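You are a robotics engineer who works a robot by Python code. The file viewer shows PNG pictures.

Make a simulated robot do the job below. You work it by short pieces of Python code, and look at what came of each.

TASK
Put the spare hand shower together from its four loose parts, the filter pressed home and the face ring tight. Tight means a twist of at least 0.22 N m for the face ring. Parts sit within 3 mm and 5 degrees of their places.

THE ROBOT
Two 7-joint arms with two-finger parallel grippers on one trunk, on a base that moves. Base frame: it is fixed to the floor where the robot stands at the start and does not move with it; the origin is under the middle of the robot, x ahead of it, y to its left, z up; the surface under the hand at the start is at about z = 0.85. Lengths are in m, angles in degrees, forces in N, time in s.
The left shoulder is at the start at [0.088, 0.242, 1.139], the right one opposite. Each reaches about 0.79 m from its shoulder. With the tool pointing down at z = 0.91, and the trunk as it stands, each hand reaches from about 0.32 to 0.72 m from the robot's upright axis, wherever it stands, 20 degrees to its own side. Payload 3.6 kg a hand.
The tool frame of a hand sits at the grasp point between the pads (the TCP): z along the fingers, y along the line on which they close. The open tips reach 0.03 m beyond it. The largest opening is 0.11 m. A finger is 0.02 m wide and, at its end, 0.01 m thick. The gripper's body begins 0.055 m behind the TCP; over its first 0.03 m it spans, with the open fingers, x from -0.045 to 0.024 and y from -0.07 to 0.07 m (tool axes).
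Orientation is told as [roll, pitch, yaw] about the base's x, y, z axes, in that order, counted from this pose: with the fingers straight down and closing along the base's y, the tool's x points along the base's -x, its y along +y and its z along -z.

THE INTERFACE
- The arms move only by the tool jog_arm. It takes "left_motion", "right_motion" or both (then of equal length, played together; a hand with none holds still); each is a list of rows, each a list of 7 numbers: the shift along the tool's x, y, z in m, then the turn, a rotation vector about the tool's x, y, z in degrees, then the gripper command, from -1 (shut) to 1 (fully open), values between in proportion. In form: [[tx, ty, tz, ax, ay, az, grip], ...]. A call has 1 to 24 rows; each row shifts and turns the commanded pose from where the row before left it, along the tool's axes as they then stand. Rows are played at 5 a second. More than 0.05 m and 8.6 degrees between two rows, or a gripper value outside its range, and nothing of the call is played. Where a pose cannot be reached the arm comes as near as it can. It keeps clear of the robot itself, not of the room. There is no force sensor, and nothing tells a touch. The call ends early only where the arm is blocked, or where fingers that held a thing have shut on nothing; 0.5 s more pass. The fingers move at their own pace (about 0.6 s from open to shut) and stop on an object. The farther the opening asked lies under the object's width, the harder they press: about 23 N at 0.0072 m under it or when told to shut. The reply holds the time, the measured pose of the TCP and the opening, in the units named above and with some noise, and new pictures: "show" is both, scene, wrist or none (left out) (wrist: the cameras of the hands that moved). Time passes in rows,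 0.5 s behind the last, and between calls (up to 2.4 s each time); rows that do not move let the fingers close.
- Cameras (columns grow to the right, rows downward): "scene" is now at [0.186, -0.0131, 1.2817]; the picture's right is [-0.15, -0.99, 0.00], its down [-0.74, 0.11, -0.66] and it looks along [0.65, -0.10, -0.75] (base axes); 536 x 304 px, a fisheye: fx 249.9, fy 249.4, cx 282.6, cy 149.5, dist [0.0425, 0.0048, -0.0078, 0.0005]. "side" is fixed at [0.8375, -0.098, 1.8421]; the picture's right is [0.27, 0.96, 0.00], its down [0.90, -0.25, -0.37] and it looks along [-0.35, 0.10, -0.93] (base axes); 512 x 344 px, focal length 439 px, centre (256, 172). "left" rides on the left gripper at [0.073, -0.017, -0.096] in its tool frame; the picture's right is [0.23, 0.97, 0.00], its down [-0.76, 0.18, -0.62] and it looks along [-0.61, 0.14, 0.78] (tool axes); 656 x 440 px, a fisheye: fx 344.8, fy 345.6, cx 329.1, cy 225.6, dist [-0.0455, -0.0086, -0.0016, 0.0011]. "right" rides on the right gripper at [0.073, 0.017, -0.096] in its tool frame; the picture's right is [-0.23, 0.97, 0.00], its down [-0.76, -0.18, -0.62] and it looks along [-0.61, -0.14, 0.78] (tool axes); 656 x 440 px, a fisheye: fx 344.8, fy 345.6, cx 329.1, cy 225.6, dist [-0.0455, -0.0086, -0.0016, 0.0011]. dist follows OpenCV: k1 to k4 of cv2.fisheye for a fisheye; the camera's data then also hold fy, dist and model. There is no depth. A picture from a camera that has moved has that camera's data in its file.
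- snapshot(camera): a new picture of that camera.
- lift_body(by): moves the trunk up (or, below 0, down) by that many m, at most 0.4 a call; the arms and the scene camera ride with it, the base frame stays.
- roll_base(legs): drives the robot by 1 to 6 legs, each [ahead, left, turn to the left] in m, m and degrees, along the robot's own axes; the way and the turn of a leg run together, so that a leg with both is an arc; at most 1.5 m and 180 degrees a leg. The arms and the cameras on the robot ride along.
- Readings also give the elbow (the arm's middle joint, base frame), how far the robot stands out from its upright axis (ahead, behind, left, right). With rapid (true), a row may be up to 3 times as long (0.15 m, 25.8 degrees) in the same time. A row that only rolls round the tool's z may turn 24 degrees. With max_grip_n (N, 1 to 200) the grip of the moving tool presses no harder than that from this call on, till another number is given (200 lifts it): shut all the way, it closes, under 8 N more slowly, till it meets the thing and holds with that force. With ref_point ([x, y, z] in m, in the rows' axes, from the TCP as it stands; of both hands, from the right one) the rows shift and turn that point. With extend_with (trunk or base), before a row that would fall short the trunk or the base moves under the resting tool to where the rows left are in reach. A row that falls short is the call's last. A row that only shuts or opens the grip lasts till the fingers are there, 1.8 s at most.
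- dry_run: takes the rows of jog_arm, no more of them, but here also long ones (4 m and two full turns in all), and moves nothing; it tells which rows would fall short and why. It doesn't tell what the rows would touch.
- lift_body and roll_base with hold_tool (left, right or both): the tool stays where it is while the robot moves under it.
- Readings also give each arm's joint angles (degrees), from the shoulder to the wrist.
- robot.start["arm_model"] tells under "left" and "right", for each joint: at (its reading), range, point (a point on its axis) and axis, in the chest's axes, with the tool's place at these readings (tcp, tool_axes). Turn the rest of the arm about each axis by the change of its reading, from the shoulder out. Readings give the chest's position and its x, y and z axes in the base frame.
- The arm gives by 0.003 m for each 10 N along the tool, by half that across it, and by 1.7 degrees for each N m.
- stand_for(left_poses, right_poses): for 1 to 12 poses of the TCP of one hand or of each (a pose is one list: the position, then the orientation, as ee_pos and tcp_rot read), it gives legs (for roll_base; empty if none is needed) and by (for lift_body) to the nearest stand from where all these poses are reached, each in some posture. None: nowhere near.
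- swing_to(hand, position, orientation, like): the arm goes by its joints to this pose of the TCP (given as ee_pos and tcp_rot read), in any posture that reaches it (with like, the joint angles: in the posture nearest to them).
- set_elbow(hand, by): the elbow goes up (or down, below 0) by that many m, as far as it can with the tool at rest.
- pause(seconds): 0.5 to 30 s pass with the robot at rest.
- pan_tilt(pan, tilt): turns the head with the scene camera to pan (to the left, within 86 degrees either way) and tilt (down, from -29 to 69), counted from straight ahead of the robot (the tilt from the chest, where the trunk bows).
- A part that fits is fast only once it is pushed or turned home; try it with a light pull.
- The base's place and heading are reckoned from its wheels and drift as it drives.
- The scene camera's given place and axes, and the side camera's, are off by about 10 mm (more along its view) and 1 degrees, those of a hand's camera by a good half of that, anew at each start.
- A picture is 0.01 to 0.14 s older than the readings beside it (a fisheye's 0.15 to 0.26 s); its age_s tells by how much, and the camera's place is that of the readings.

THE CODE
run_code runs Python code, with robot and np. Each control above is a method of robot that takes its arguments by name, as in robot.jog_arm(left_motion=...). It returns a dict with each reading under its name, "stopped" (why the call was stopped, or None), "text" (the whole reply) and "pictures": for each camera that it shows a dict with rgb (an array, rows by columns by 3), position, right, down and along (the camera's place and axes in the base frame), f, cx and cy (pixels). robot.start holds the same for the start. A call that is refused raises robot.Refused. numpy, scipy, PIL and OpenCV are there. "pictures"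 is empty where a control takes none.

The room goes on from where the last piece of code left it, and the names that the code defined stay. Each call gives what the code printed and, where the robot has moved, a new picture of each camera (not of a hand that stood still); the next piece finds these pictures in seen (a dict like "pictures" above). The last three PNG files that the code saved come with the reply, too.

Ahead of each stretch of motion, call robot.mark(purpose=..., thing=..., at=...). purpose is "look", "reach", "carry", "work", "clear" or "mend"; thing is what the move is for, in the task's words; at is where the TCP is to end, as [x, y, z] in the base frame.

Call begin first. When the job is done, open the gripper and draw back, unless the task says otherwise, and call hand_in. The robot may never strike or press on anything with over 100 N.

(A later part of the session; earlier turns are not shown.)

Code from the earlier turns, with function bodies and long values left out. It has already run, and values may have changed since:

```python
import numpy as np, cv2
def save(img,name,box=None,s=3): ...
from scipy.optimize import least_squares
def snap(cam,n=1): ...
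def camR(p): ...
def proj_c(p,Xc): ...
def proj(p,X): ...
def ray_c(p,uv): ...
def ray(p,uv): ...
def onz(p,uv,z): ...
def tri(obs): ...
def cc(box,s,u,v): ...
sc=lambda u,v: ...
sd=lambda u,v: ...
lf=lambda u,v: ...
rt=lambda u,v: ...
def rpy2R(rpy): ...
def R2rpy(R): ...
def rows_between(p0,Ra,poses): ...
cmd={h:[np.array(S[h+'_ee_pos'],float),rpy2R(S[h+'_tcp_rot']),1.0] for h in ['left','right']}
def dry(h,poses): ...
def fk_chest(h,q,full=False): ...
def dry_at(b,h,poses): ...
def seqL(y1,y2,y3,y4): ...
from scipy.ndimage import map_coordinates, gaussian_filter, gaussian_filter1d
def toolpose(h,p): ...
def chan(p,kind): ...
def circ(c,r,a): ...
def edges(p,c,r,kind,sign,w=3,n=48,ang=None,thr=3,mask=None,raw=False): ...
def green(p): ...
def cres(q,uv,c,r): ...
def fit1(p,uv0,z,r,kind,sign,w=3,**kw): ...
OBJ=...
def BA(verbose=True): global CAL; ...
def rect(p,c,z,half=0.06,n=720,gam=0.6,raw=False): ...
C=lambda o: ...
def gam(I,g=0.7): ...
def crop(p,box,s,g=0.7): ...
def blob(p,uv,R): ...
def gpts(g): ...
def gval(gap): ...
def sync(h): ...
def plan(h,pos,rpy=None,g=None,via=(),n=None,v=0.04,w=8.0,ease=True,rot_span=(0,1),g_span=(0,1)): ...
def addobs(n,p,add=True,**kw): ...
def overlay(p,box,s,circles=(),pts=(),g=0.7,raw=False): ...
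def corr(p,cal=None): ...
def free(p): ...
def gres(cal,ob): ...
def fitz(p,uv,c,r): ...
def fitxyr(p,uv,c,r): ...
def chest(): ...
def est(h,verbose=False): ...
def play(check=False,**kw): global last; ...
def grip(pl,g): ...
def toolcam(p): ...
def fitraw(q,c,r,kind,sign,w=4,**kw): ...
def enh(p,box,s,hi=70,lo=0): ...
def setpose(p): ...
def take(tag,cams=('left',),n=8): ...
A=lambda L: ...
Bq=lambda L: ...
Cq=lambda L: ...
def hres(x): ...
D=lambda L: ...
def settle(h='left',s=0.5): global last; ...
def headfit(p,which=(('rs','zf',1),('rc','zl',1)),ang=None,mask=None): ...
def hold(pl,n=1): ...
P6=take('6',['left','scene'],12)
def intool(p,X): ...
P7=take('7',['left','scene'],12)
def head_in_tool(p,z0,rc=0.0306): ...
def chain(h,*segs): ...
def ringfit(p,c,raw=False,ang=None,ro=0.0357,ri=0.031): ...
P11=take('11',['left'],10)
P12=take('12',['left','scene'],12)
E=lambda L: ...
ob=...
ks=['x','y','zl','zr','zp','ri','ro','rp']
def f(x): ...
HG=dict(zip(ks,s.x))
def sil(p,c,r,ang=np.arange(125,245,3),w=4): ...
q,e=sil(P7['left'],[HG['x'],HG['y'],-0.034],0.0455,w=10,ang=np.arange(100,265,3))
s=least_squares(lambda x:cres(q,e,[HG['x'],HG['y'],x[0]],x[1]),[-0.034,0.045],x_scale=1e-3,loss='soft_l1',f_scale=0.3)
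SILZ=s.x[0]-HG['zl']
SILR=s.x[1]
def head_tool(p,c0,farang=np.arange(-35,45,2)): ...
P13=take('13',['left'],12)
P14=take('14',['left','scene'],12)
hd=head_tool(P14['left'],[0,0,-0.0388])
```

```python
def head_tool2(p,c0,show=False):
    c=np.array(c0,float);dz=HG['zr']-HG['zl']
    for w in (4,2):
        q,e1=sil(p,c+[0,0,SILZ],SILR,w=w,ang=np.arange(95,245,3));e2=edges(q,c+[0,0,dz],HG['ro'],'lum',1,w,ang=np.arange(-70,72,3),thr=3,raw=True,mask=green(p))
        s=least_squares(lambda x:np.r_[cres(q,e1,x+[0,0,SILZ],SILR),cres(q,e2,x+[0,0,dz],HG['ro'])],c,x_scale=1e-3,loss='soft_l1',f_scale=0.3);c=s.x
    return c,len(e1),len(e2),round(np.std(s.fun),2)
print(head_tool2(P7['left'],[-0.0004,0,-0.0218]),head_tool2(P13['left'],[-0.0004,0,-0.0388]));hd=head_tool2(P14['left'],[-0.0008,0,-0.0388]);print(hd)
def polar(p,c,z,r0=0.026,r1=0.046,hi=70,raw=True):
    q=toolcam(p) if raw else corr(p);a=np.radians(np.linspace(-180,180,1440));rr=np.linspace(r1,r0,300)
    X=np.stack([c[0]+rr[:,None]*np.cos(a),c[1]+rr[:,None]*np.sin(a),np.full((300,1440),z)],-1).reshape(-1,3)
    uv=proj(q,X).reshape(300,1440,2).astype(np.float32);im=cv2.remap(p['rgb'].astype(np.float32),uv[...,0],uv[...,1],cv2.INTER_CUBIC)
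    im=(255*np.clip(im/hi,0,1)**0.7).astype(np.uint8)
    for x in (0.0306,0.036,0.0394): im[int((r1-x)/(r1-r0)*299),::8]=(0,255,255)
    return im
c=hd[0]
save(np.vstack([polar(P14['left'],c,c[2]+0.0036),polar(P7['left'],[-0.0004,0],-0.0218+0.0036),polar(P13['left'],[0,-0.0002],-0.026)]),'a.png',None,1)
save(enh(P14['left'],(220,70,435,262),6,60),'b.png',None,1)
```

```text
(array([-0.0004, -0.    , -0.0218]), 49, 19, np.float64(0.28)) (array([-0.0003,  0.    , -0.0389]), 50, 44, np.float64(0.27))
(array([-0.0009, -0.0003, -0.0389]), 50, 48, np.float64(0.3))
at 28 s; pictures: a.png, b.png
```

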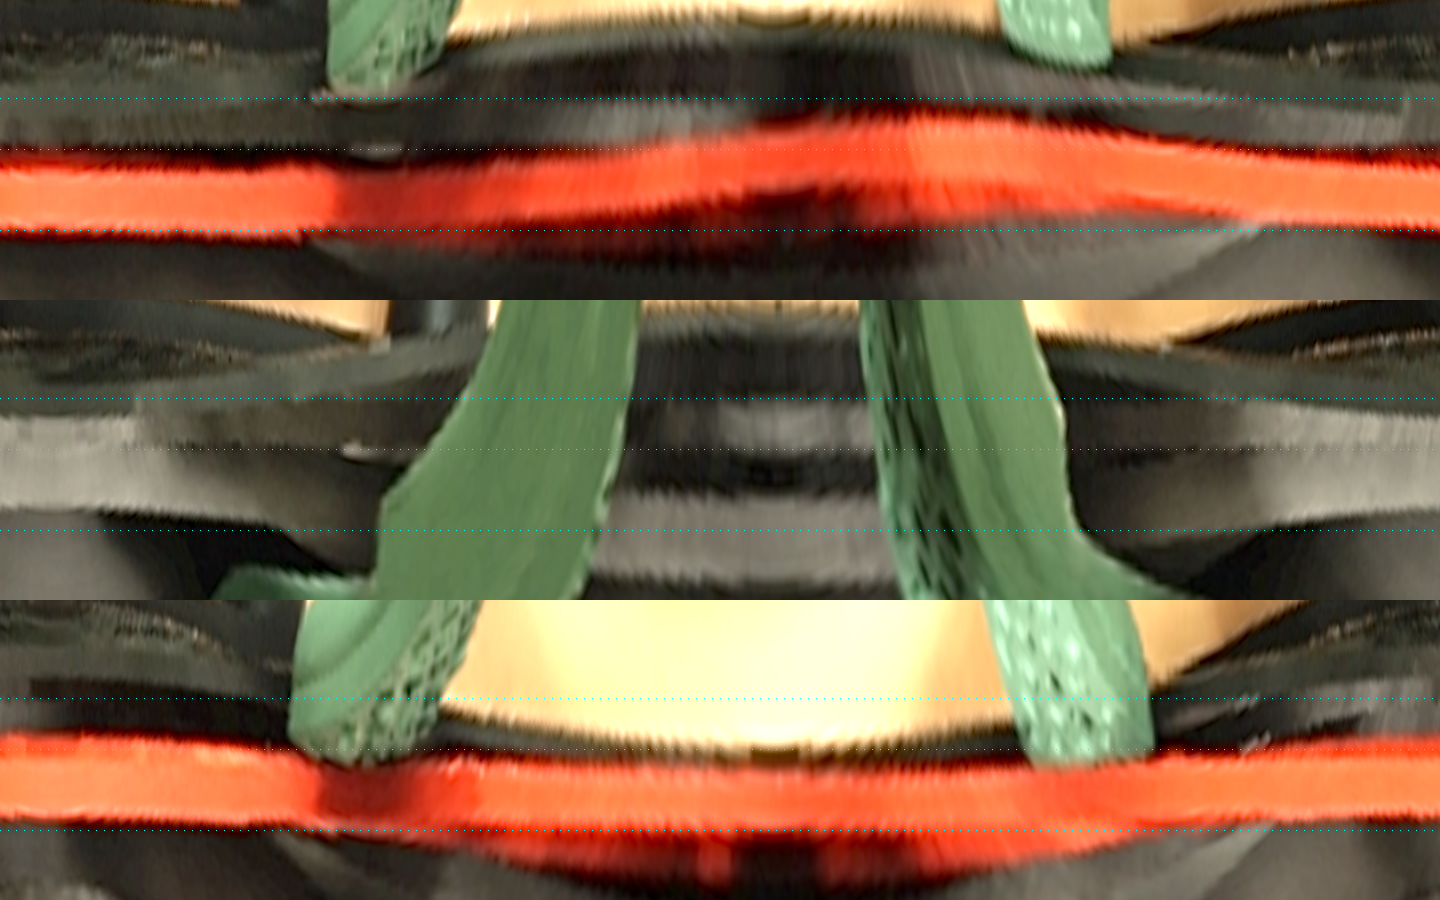

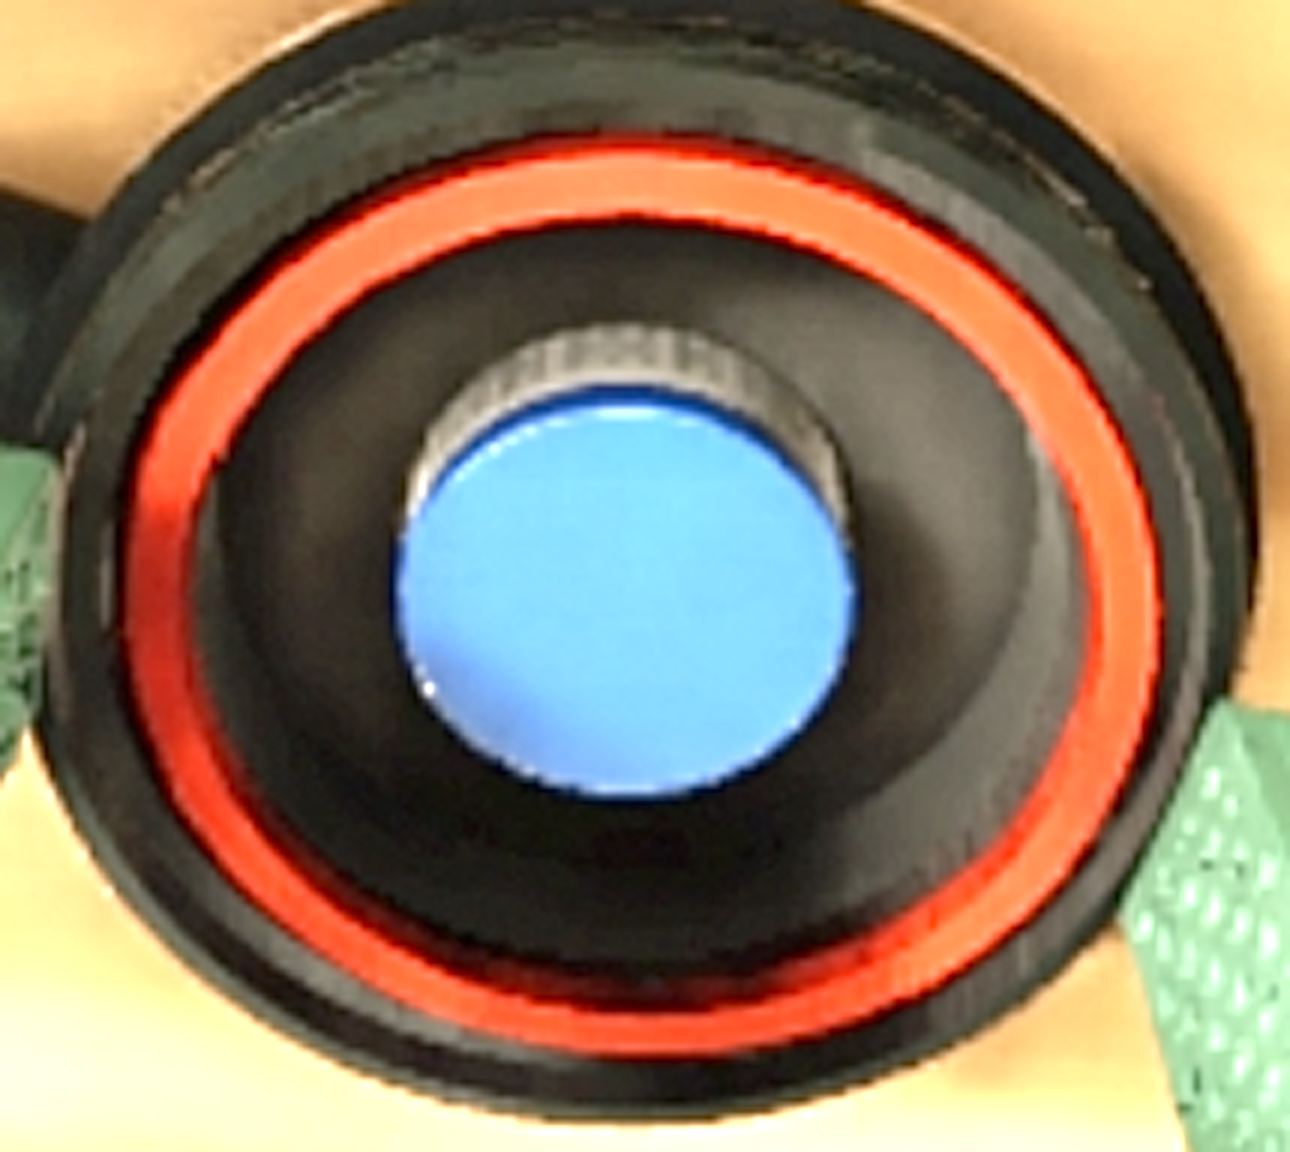

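```python
def topedges(p,c,z):
    q=toolcam(p);out=[]
    for a in np.radians(np.arange(-180,180,4)):
        rr=np.arange(0.028,0.042,0.00005);uv=proj(q,np.c_[c[0]+rr*np.cos(a),c[1]+rr*np.sin(a),np.full(len(rr),z)])
        v=map_coordinates(chan(p,'red'),[uv[:,1],uv[:,0]],order=1);m=np.percentile(v,88);i=np.where(v>0.72*m)[0];j=np.where(v>0.85*m)[0]
        out.append((uv[j[0]],uv[i[-1]]))
    return q,np.array(out)
def tiltres(q,uv,x,r):
    n=np.array([-x[3],-x[4],1.]);d=ray(q,uv);t=((x[:3]-q['position'])@n)/(d@n);X=q['position']+d*t[:,None];return (np.linalg.norm(X-x[:3],axis=1)-r)*1e3
q,e=topedges(P11['left'],[0,0],-0.026)
s=least_squares(lambda x:np.r_[tiltres(q,e[:,0],np.r_[x[:2],-0.026,x[2:4]],x[4]),tiltres(q,e[:,1],np.r_[x[:2],-0.026,x[2:4]],x[5])],[0,0,0,0,0.031,0.036],x_scale=1e-3,loss='soft_l1',f_scale=0.15);print(s.x,np.std(s.fun))
q,e=topedges(P14['left'],[0,0],-0.034)
for ro in (0.0353,0.0356):
    s=least_squares(lambda x:np.r_[tiltres(q,e[:,0],x,x[5]),tiltres(q,e[:,1],x,ro)],[0,0,-0.034,0,0,0.0315],x_scale=1e-3,loss='soft_l1',f_scale=0.15);print(s.x,np.std(s.fun),'rel',s.x[:3]-hd[0],'tilt',np.degrees(np.hypot(*s.x[3:5])),np.degrees(np.arctan2(s.x[4],s.x[3])))
pl=chain('left',dict(pos=cmd['left'][0],rpy=[0,0,-30]),dict(pos=[0.7694,-0.0444,0.93],rpy=[0,0,-30],v=0.05),dict(pos=[0.7694,-0.0444,0.885]))
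print(robot.dry_run(left_motion=rows_between(cmd['left'][0],cmd['left'][1],pl))['text'])
```

```text
[-0.0015 -0.0004  0.0233 -0.0142  0.0308  0.0349] 0.26217047748666966
[-0.0001  0.0006 -0.0352  0.0143  0.0355  0.0321] 0.22295054607121395 rel [0.0008 0.0009 0.0036] tilt 2.1911613766133464 67.97233531774367
[ 0.0005  0.0007 -0.0363  0.0143  0.0355  0.0323] 0.22491694738264237 rel [0.0014 0.0011 0.0026] tilt 2.191159773678097 68.00145047872839
every row is in reach
at 28 s; pictures: scene, side
```

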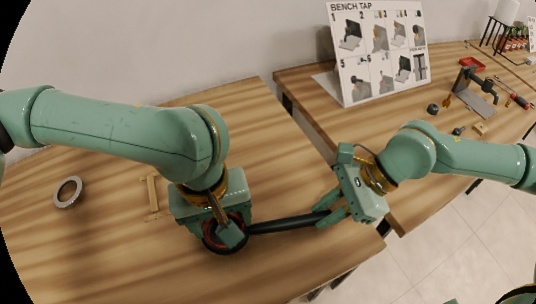

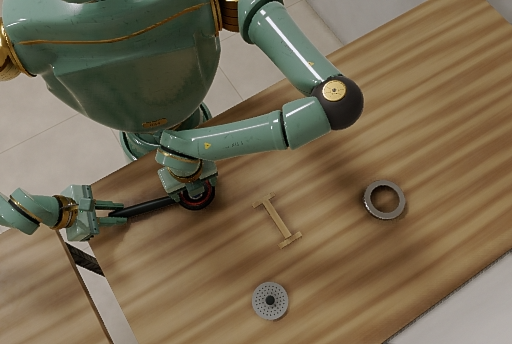

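```python
robot.mark(purpose='mend',thing='seal ring',at=[0.4918,-0.1428,0.911])
pl=chain('left',dict(pos=[0.4925,-0.1418,0.917],n=1),dict(pos=[0.4918,-0.1423,0.917],rpy=[0,0,-25],g=gval(0.051),n=5,ease=False))
play(left=hold(pl,2))
P15=take('15',['left','scene'],12)
hd=head_tool2(P15['left'],[0,0,-0.042]);print(hd)
def tiltfit(p,hd):
    q,e=topedges(p,hd[:2],hd[2]+0.005);m=green(p);ok=~(m[e[:,1,1].round().astype(int),e[:,1,0].round().astype(int)]|m[e[:,0,1].round().astype(int),e[:,0,0].round().astype(int)]);e=e[ok]
    s=least_squares(lambda x:np.r_[tiltres(q,e[:,0],x,x[5]),tiltres(q,e[:,1],x,0.035)],[*hd[:2],hd[2]+0.005,0,0,0.0315],x_scale=1e-3,loss='cauchy',f_scale=0.15);print(s.x,np.median(abs(s.fun)),'rel',s.x[:3]-hd,'tilt',np.degrees(np.hypot(*s.x[3:5])),np.degrees(np.arctan2(s.x[4],s.x[3])))
c=hd[0]
save(np.vstack([polar(P15['left'],c,c[2]+0.0036)]),'a.png',None,1)
save(enh(P15['left'],(220,60,435,262),6,80),'b.png',None,1)
```

```text
[[0.4907, -0.1428, 0.9187], [0.4913, -0.1427, 0.9186], [0.4908, -0.142, 0.92]] [[-0.01, 0.17, -24.85], [-0.1, 0.1, -24.8], [-0.05, 0.11, -24.83]]
left t 29.6 at [ 0.4909 -0.1425  0.9191] [ -0.05   0.13 -24.83] err mm [-0.9 -0.2  2.1] deg [0.   0.14 0.17] gap 0.0514 q [105.3, 24.4, -100.3, 123.9, 118.1, -96.8, 103.8]
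(array([ 0.0007,  0.0003, -0.0426]), 50, 34, np.float64(0.29))
at 30 s; pictures: scene, left, side, a.png, b.png
```

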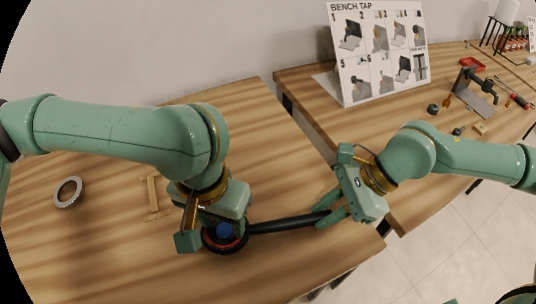

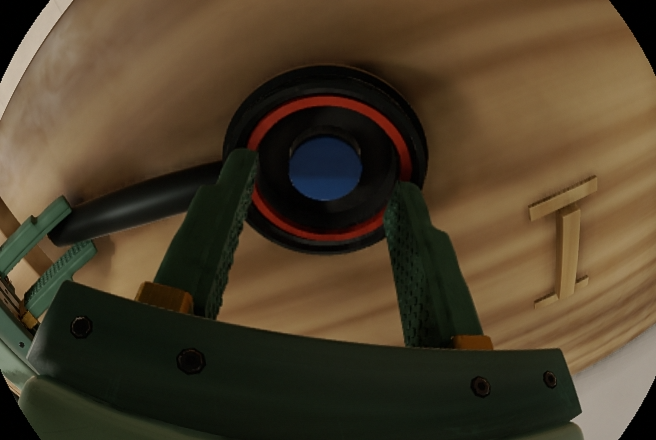

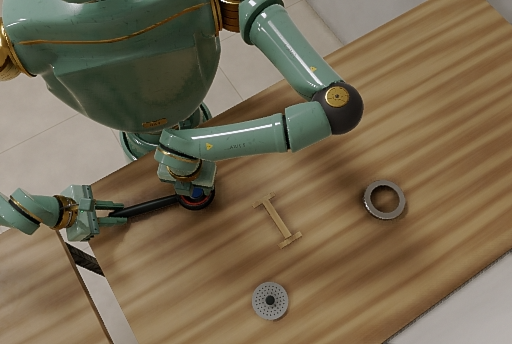

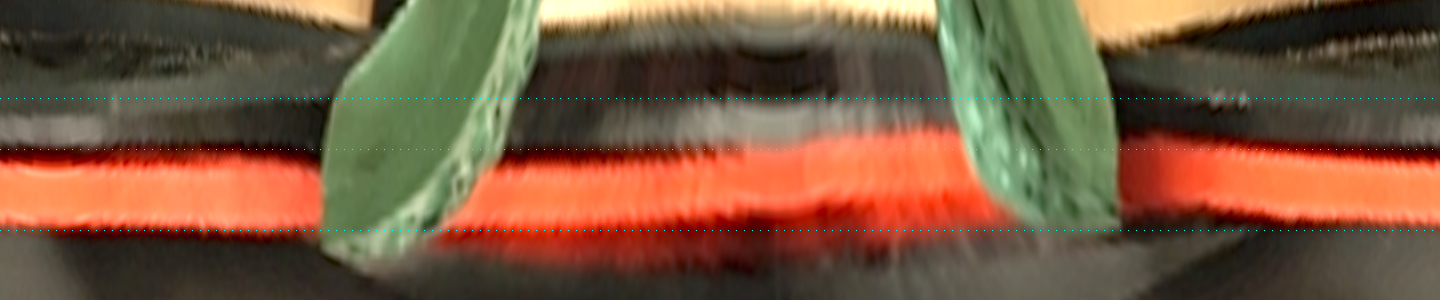

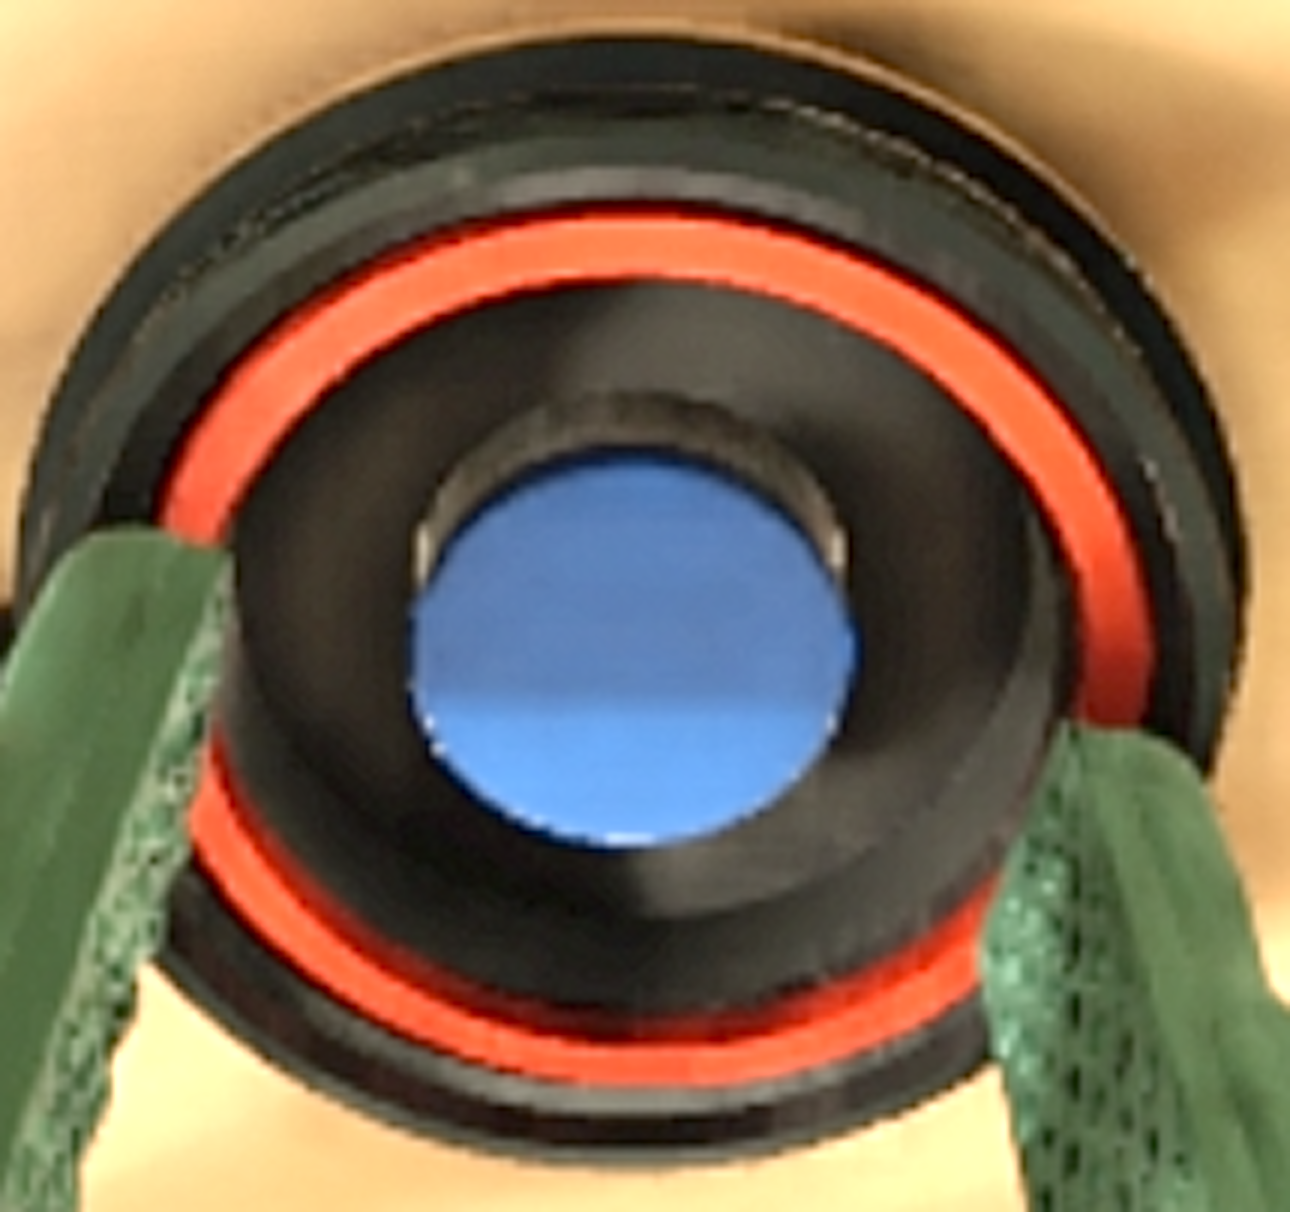

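```python
pl=chain('left',dict(pos=[0.4924,-0.1423,0.9108],n=2),dict(pos=[0.4924,-0.1423,0.9106],n=1),dict(pos=[0.4924,-0.1423,0.9103],g=gval(0.046),n=1),dict(pos=[0.4924,-0.1423,0.910],n=1),dict(pos=[0.4924,-0.1423,0.9075],n=2))
play(left=hold(pl,2))
P16=take('16',['left','scene'],12)
hd=head_tool2(P16['left'],[0,0,-0.035]);print(hd)
c=hd[0]
save(np.vstack([polar(P15['left'],[0.0007,0.0003],-0.0426+0.0036),polar(P16['left'],c,c[2]+0.0036)]),'a.png',None,1)
save(enh(P16['left'],(220,60,435,262),6,80),'b.png',None,1)
```

```text
[[0.4928, -0.1429, 0.9112], [0.4912, -0.1414, 0.9105], [0.4919, -0.1423, 0.9116]] [[0.06, 0.1, -24.68], [0.0, 0.2, -24.7], [-0.01, 0.15, -24.65]]
left t 31.6 at [ 0.492  -0.1422  0.9111] [  0.02   0.15 -24.68] err mm [-0.4  0.1  3.6] deg [0.08 0.13 0.32] gap 0.0473 q [104.2, 24.2, -100.9, 123.4, 116.6, -96.4, 103.7]
(array([-0.0006,  0.0001, -0.0347]), 50, 30, np.float64(0.29))
at 32 s; pictures: scene, left, side, a.png, b.png
```

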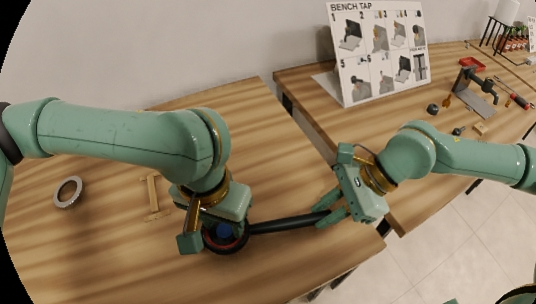

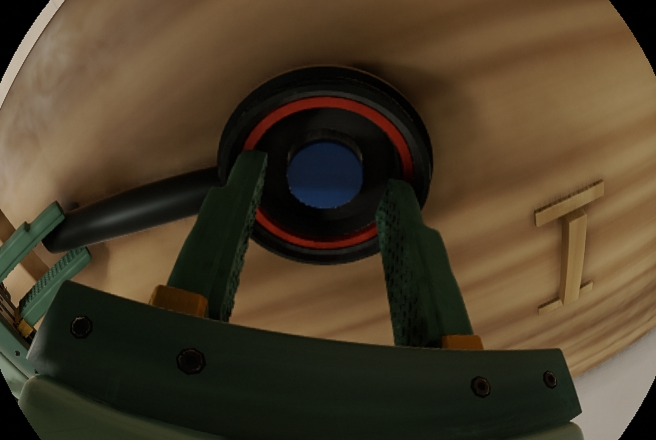

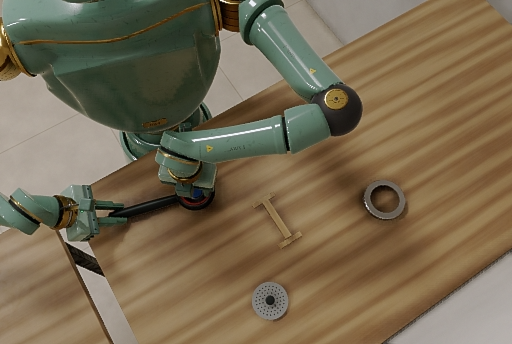

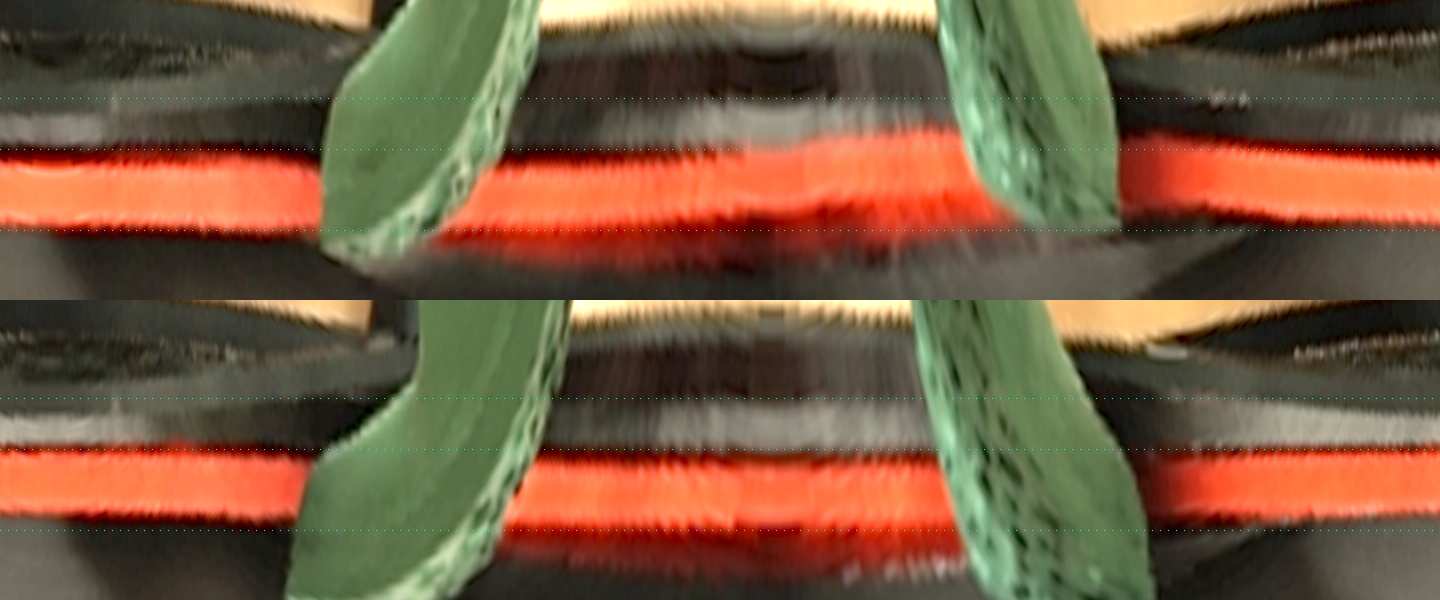

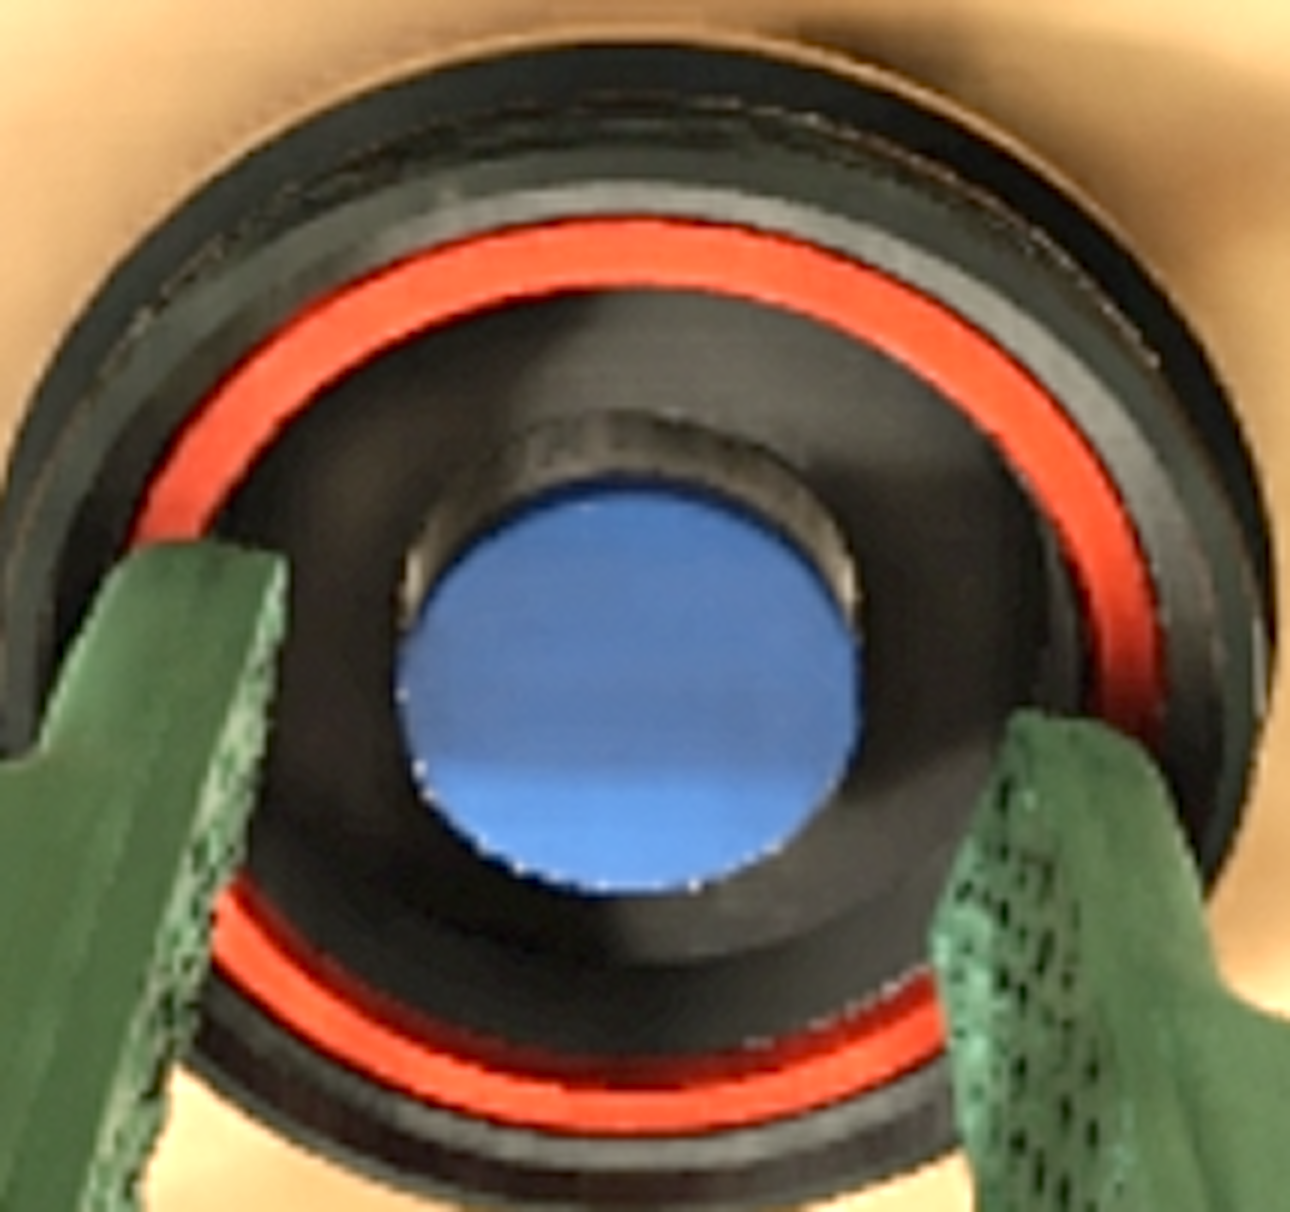

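```python
robot.mark(purpose='reach',thing='spray plate',at=[0.7694,-0.0444,0.887])
pl=plan('left',[0.7694,-0.0444,0.915],[0,0,-25],gval(0.04),via=[[0.4924,-0.1423,0.965],[0.50,-0.14,0.965],[0.75,-0.05,0.96]],v=0.035,g_span=(0.25,0.8))
play(left=hold(pl,2),check=True,max_grip_n=200)
P17=take('17',['left','scene','side'],10)
addobs('plate',P17['left'],add=False,w=6)
def holes(p,c,raw=True):
    q=toolcam(p) if raw else corr(p);I=p['rgb'].mean(2);m=green(p)
    D=gaussian_filter(I,3.5)-gaussian_filter(I,1.0);D=D/(gaussian_filter(I,3.5)+5)
    from scipy.ndimage import maximum_filter
    vs,us=np.where((D==maximum_filter(D,5))&(D>0.2)&~(cv2.dilate(m.astype(np.uint8),np.ones((7,7),np.uint8))>0));out=[]
    for u,v in zip(us,vs):
        if min(u,v)<4 or u>650 or v>434: continue
        w=np.clip(D[v-3:v+4,u-3:u+4]-0.4*D[v,u],0,None);g=np.arange(-3,4);uv=np.array([u+(w.sum(0)*g).sum()/w.sum(),v+(w.sum(1)*g).sum()/w.sum()])
        X=onz(q,uv,c[2])[0];rr=np.hypot(*(X[:2]-c[:2]))
        if 0.012<rr<0.035: out.append((*uv,rr))
    return q,np.array(out)
c=intool(P17['left'],OBJ['plate'][:3]);print(c)
q,hs=holes(P17['left'],c);print(np.sort(hs[:,2]))
save(crop(P17['left'],(230,60,430,230),6,0.8),'a.png',None,1)
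save(np.hstack([enh(P17['scene'],(195,202,255,262),12,130),enh(P17['side'],(170,165,220,215),14.4,130)]),'b.png',None,1)
```

```text
[[0.7685, -0.0439, 0.9172], [0.7686, -0.0436, 0.9181], [0.7684, -0.043, 0.9192]] [[0.04, -0.13, -24.75], [0.1, 0.0, -24.8], [0.1, -0.09, -24.76]]
left t 34.3 at [ 0.7685 -0.0435  0.9182] [  0.08  -0.07 -24.77] err mm [-0.9  0.9  3.2] deg [ 0.04 -0.1   0.23] gap 0.0413 q [97.6, 17.0, -89.6, 53.3, 121.3, -106.1, 45.2]
plate left [ 0.7704 -0.0421  0.8544] 0.0391 38 0.21 was [ 0.7694 -0.0444  0.8544  0.0391]
[ 0.0011 -0.0005 -0.0638]
[0.0134 0.0136 0.0139 0.0139 0.0141 0.0142 0.0149 0.0151 0.0158 0.0164 0.0164 0.0175 0.0179 0.0182 0.0184 0.0206 0.0206 0.0209 0.0211 0.0215 0.0217 0.0223
 0.0225 0.023  0.0233 0.0239 0.0241 0.0247 0.0248 0.025  0.0252 0.0253 0.0253 0.0275 0.0277 0.0281 0.0282 0.0285 0.0288 0.0291 0.0294 0.0296 0.0301 0.0303
 0.0307 0.0309 0.0312 0.0314 0.0317 0.0319 0.0321 0.0321 0.0323 0.0324]
at 34 s; pictures: scene, left, side, a.png, b.png
```

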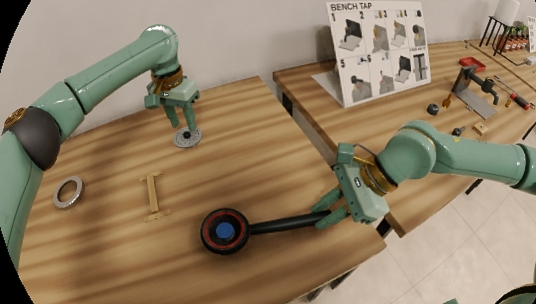

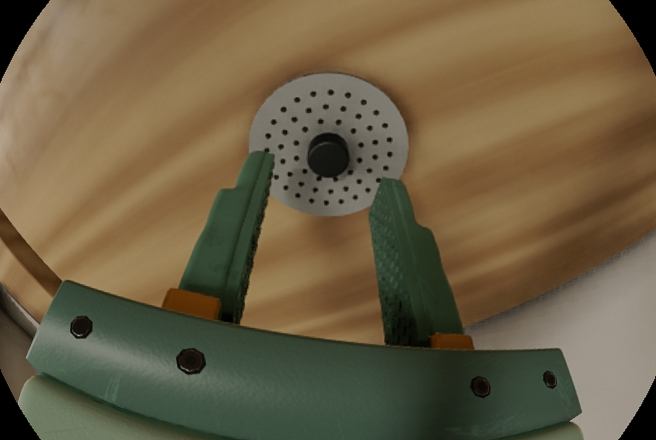

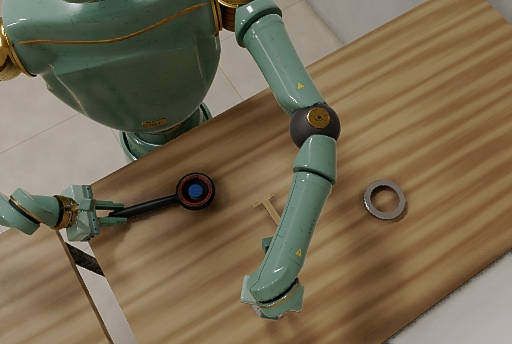

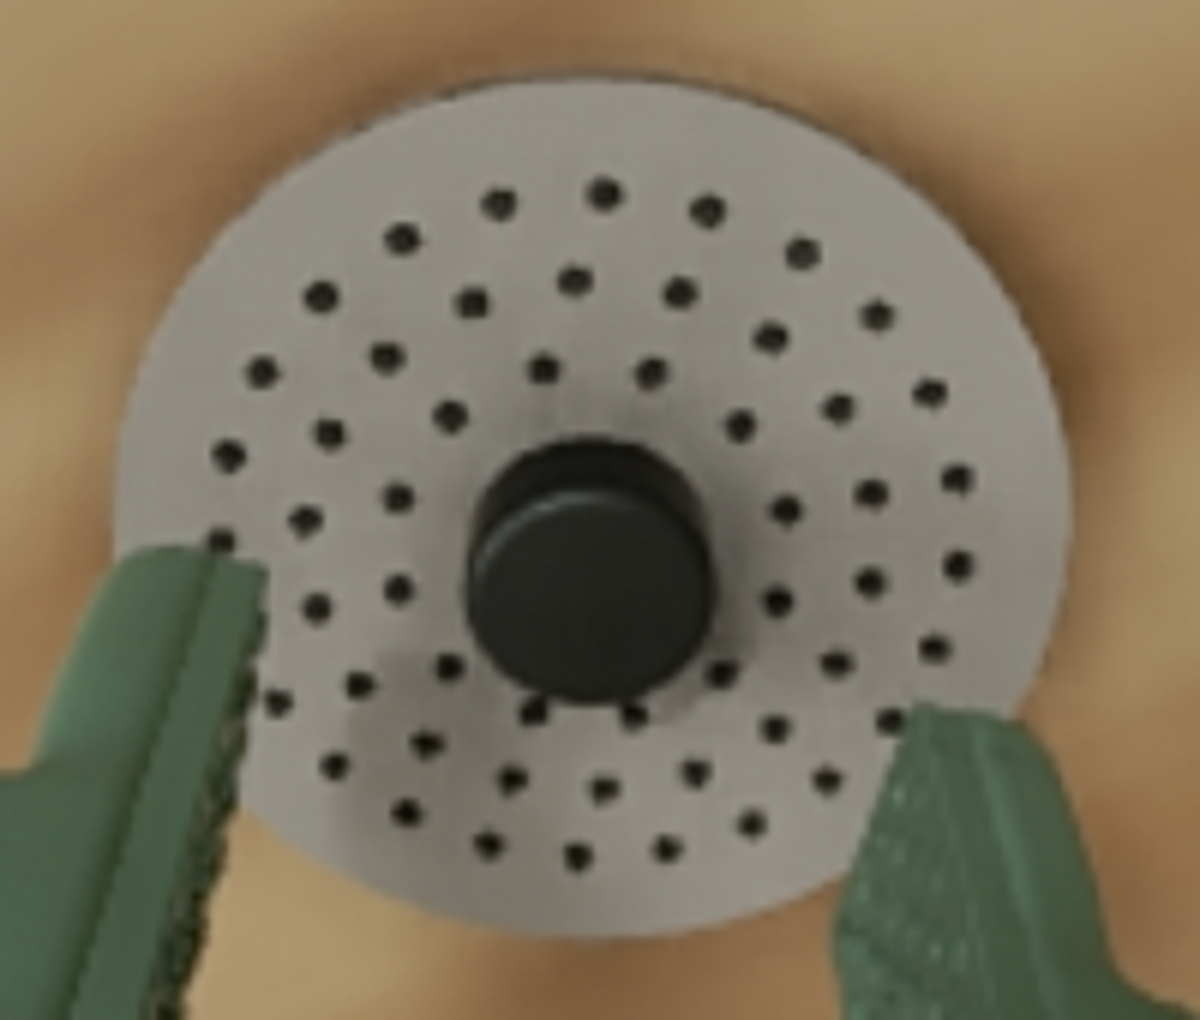

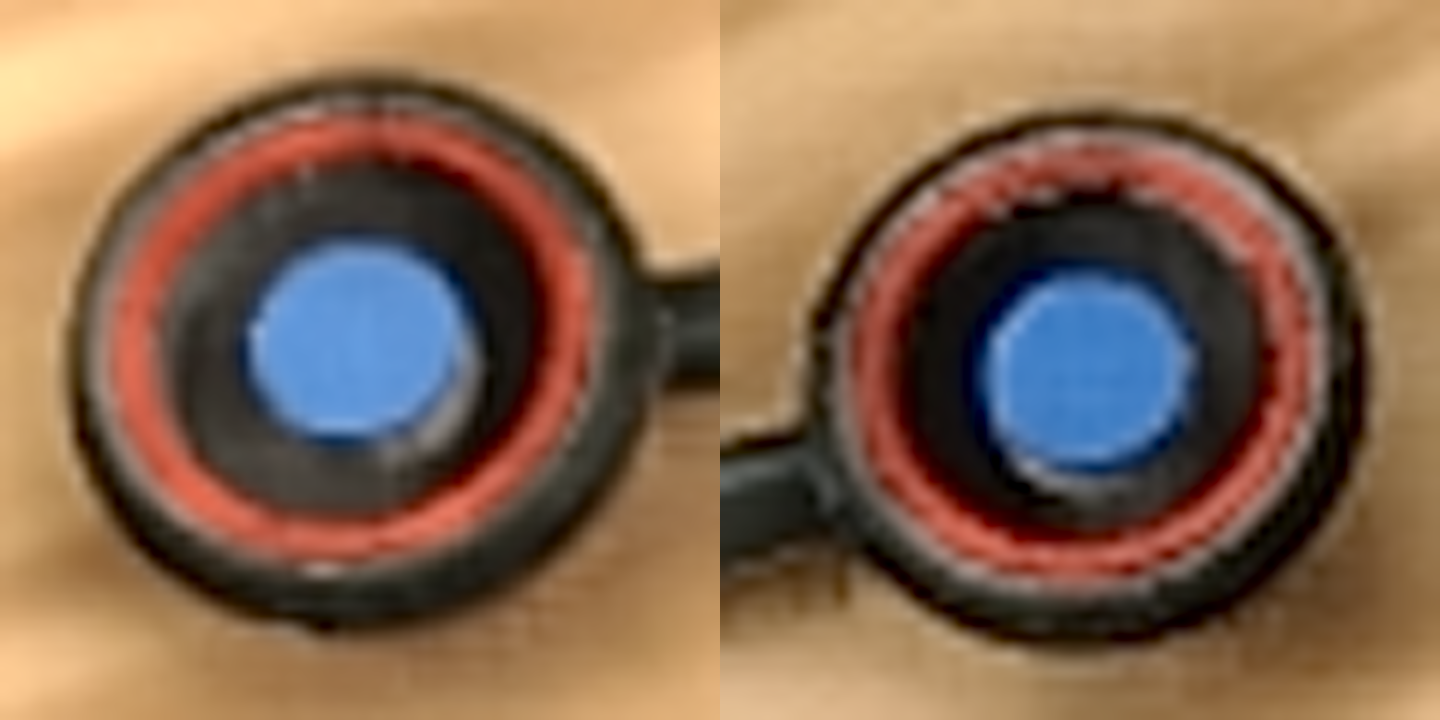

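```python
play(left=grip(plan('left',[0.7711,-0.043,0.8838],g=gval(0.032),n=4),-1))
P18=take('18',['left'],10)
def platefit(p,c,ang=None):
    q=toolcam(p);m=green(p);c=np.array(c,float)
    for w in (5,2):
        e=edges(q,c,0.039,'grey',-1,w,n=90,thr=2,mask=m,raw=True,ang=ang)
        s=least_squares(lambda x:cres(q,e,x,0.039),c,x_scale=1e-3,loss='soft_l1',f_scale=0.3);c=s.x
    return c,len(e),round(np.std(s.fun),2)
c17=platefit(P17['left'],[0.001,0.002,-0.0638]);c18=platefit(P18['left'],[0,0,-0.033]);print(c17,c18)
def holefit(p,c,RR=None):
    q,hs=holes(p,np.array(c));k=np.digitize(hs[:,2],[0.0195,0.0265])
    if RR is None: RR=np.array([np.median(hs[k==i,2]) for i in range(3)])
    s=least_squares(lambda x:tiltres(q,hs[:,:2],x,RR[k]),[*c,0,0],x_scale=1e-3,loss='soft_l1',f_scale=0.1);return s.x,RR,len(hs),np.median(abs(s.fun))
h17=holefit(P17['left'],c17[0]);print(h17);HR=h17[1];print(holefit(P18['left'],c18[0],HR))
```

```text
[[0.7702, -0.043, 0.8868], [0.7696, -0.0431, 0.8862], [0.7699, -0.0426, 0.8871]] [[0.17, 0.04, -24.79], [0.1, 0.2, -24.6], [0.08, 0.06, -24.64]]
left t 36.0 at [ 0.7699 -0.0429  0.8867] [  0.12   0.1  -24.68] err mm [-1.2  0.1  2.9] deg [0.15 0.04 0.32] gap 0.0187 q [94.3, 15.9, -89.5, 50.8, 117.8, -102.6, 42.4]
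(array([ 0.0009,  0.0018, -0.0634]), 73, np.float64(0.29)) (array([-0.0011, -0.    , -0.0319]), 68, np.float64(0.31))
(array([ 0.001 ,  0.0018, -0.0637,  0.0094, -0.0003]), array([0.0159, 0.023 , 0.0299]), 54, np.float64(0.03196048929009383))
(array([-0.001 ,  0.    , -0.0319,  0.0051, -0.0053]), array([0.0159, 0.023 , 0.0299]), 32, np.float64(0.03664424731014172))
at 36 s; pictures: scene, left, side
```

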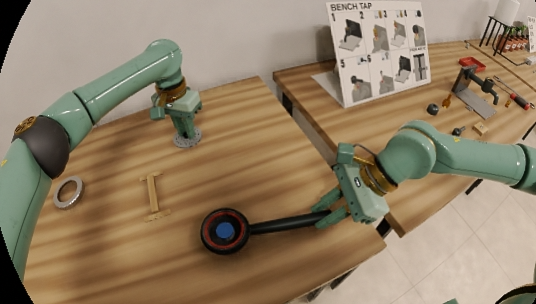

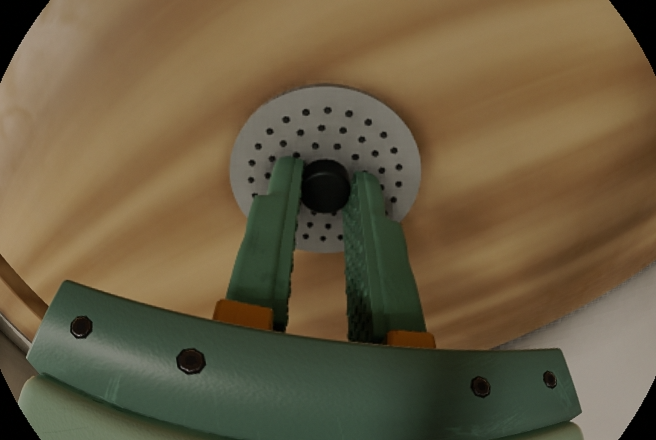

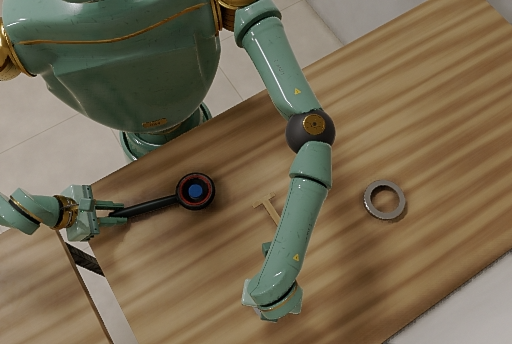

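```python
robot.mark(purpose='carry',thing='spray plate',at=[0.4925,-0.1428,0.917])
pl=plan('left',[0.4929,-0.1426,0.9235],via=[[0.7711,-0.043,0.96],[0.74,-0.055,0.965],[0.4929,-0.1426,0.975]],v=0.035)
play(left=hold(pl,2),check=True)
P19=take('19',['left','scene'],12)
ph=holefit(P19['left'],c18[0],HR);print(ph,platefit(P19['left'],c18[0]))
def head_near(p,c0,fixz=False):
    c=np.array(c0,float)
    for w in (5,2):
        q,e1=sil(p,c+[0,0,SILZ],SILR,w=w,ang=np.arange(95,262,3))
        s=least_squares(lambda x:np.r_[cres(q,e1,x+[0,0,SILZ],SILR),(x[2]-c0[2])*(1e5 if fixz else 0)],c,x_scale=1e-3,loss='soft_l1',f_scale=0.3);c=s.x
    return c,len(e1),round(np.std(s.fun),2)
z0=0.8764-P19['left']['tool'][0][2]
print(head_near(P19['left'],[-0.001,0,z0]),head_near(P19['left'],[-0.001,0,z0],True),'ref',head_near(P15['left'],[0.0007,0.0003,-0.0426]),head_near(P15['left'],[0.0007,0.0003,-0.0426],True))
save(enh(P19['left'],(200,50,460,270),5,130),'a.png',None,1)
```

```text
[[0.4923, -0.1432, 0.9259], [0.4912, -0.1438, 0.9251], [0.4914, -0.143, 0.9263]] [[0.16, 0.09, -24.83], [0.1, 0.1, -24.7], [0.12, 0.13, -24.7]]
left t 38.8 at [ 0.4916 -0.1433  0.9258] [  0.13   0.11 -24.74] err mm [-1.3 -0.7  2.3] deg [0.16 0.04 0.26] gap 0.0187 q [106.3, 24.1, -100.0, 123.7, 119.4, -97.1, 104.0]
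(array([-0.001 ,  0.    , -0.0319,  0.0048, -0.0039]), array([0.0159, 0.023 , 0.0299]), 37, np.float64(0.0630161550426861)) (array([-0.0011, -0.    , -0.0318]), 65, np.float64(0.5))
(array([-0.001 , -0.0001, -0.0486]), 55, np.float64(0.15)) (array([-0.001 ,  0.    , -0.0494]), 56, np.float64(0.29)) ref (array([ 0.0006,  0.0002, -0.0417]), 56, np.float64(0.24)) (array([ 0.0007,  0.0003, -0.0426]), 56, np.float64(0.32))
at 39 s; pictures: scene, left, side, a.png
```

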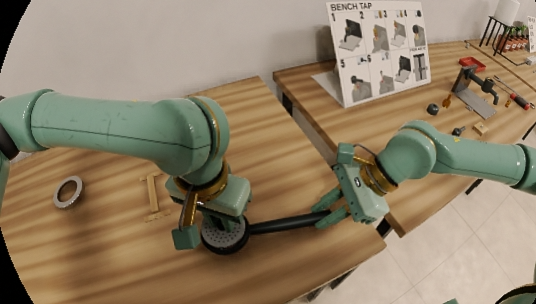

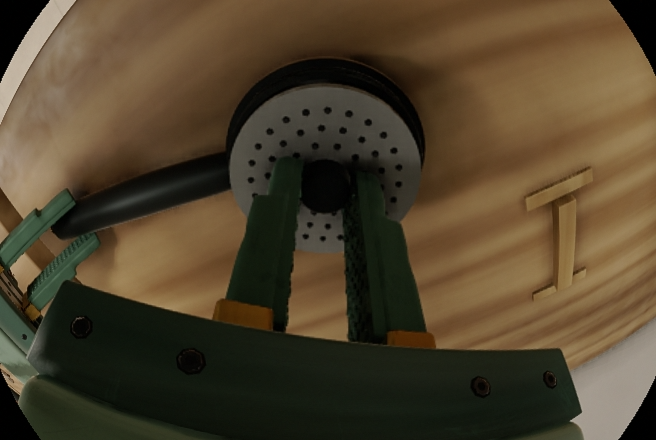

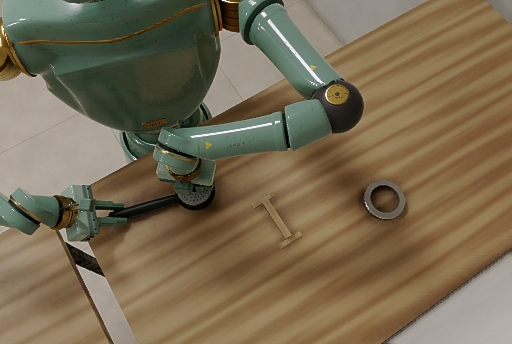

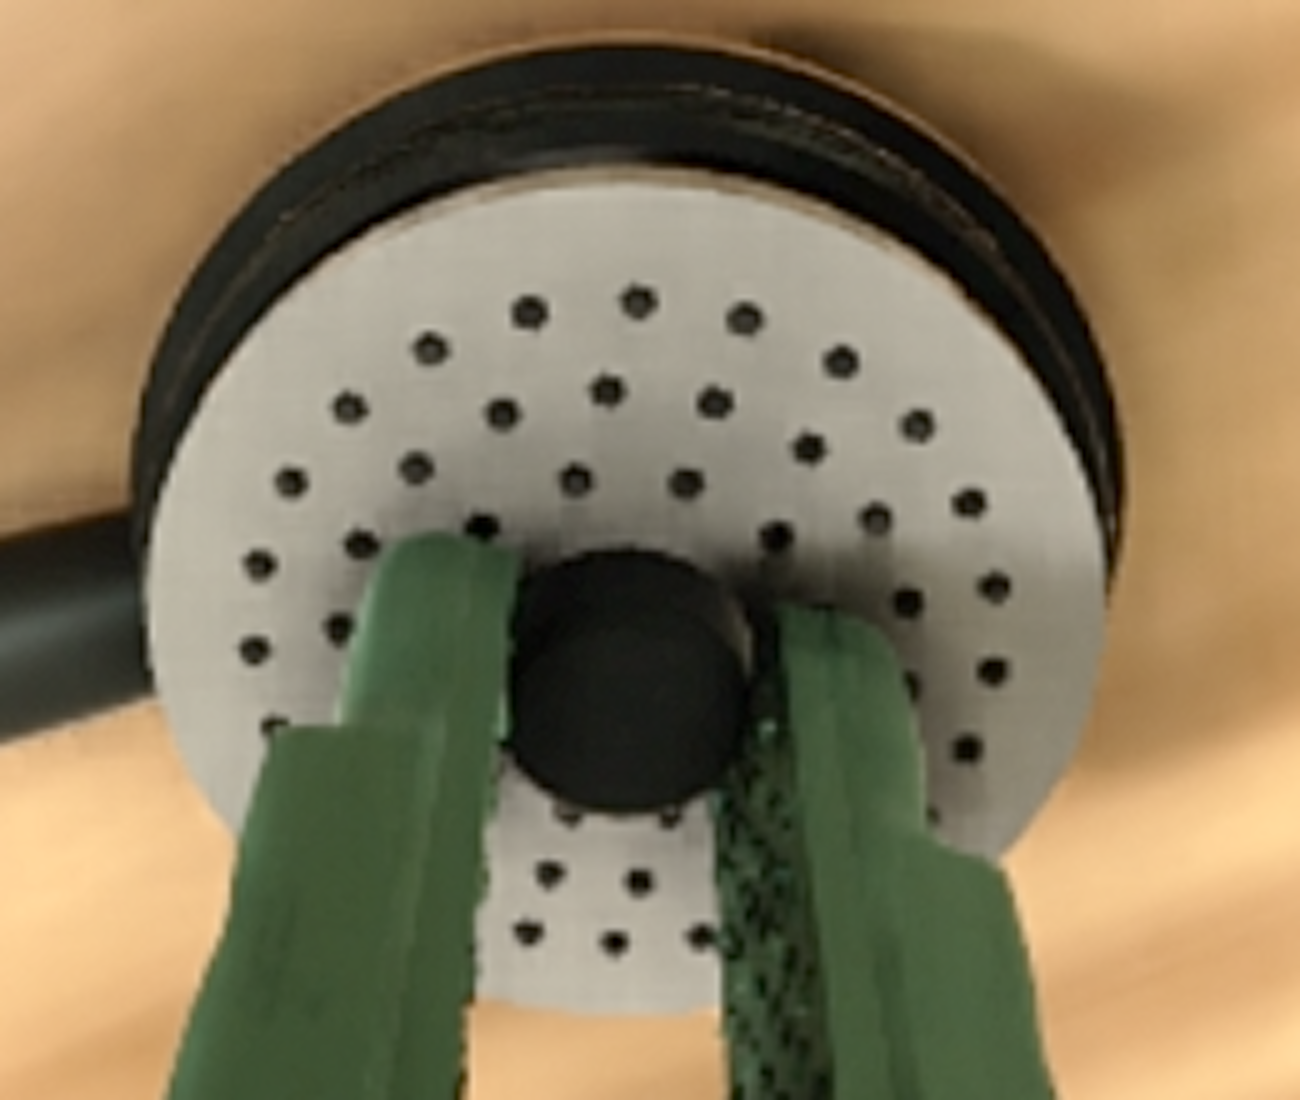

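```python
play(left=hold(plan('left',[0.4927,-0.1425,0.9132],n=4),2))
P20=take('20',['left','scene'],12)
ph=holefit(P20['left'],c18[0],HR);print(ph)
hd=head_tool2(P20['left'],[-0.001,0,-0.0405]);print(hd,head_near(P20['left'],[-0.001,0,-0.0405]),'plate top over ledge',ph[0][:3]-hd[0])
save(enh(P20['left'],(200,50,460,270),5,130),'a.png',None,1)
```

```text
[[0.4928, -0.144, 0.9174], [0.4923, -0.1429, 0.9178], [0.4924, -0.1434, 0.9185]] [[0.11, 0.09, -24.75], [0.1, 0.1, -24.7], [0.1, 0.02, -24.72]]
left t 40.1 at [ 0.4925 -0.1434  0.9179] [  0.1    0.07 -24.73] err mm [-0.2 -0.9  4.7] deg [0.12 0.02 0.27] gap 0.0187 q [105.2, 24.0, -100.5, 123.4, 117.8, -96.7, 103.8]
(array([-0.001 ,  0.    , -0.032 ,  0.0048, -0.0041]), array([0.0159, 0.023 , 0.0299]), 37, np.float64(0.0645823601319144))
(array([-0.0015,  0.0004, -0.0407]), 50, 20, np.float64(0.34)) (array([-0.0016,  0.0003, -0.0401]), 56, np.float64(0.21)) plate top over ledge [ 0.0006 -0.0004  0.0087]
at 40 s; pictures: scene, left, side, a.png
```

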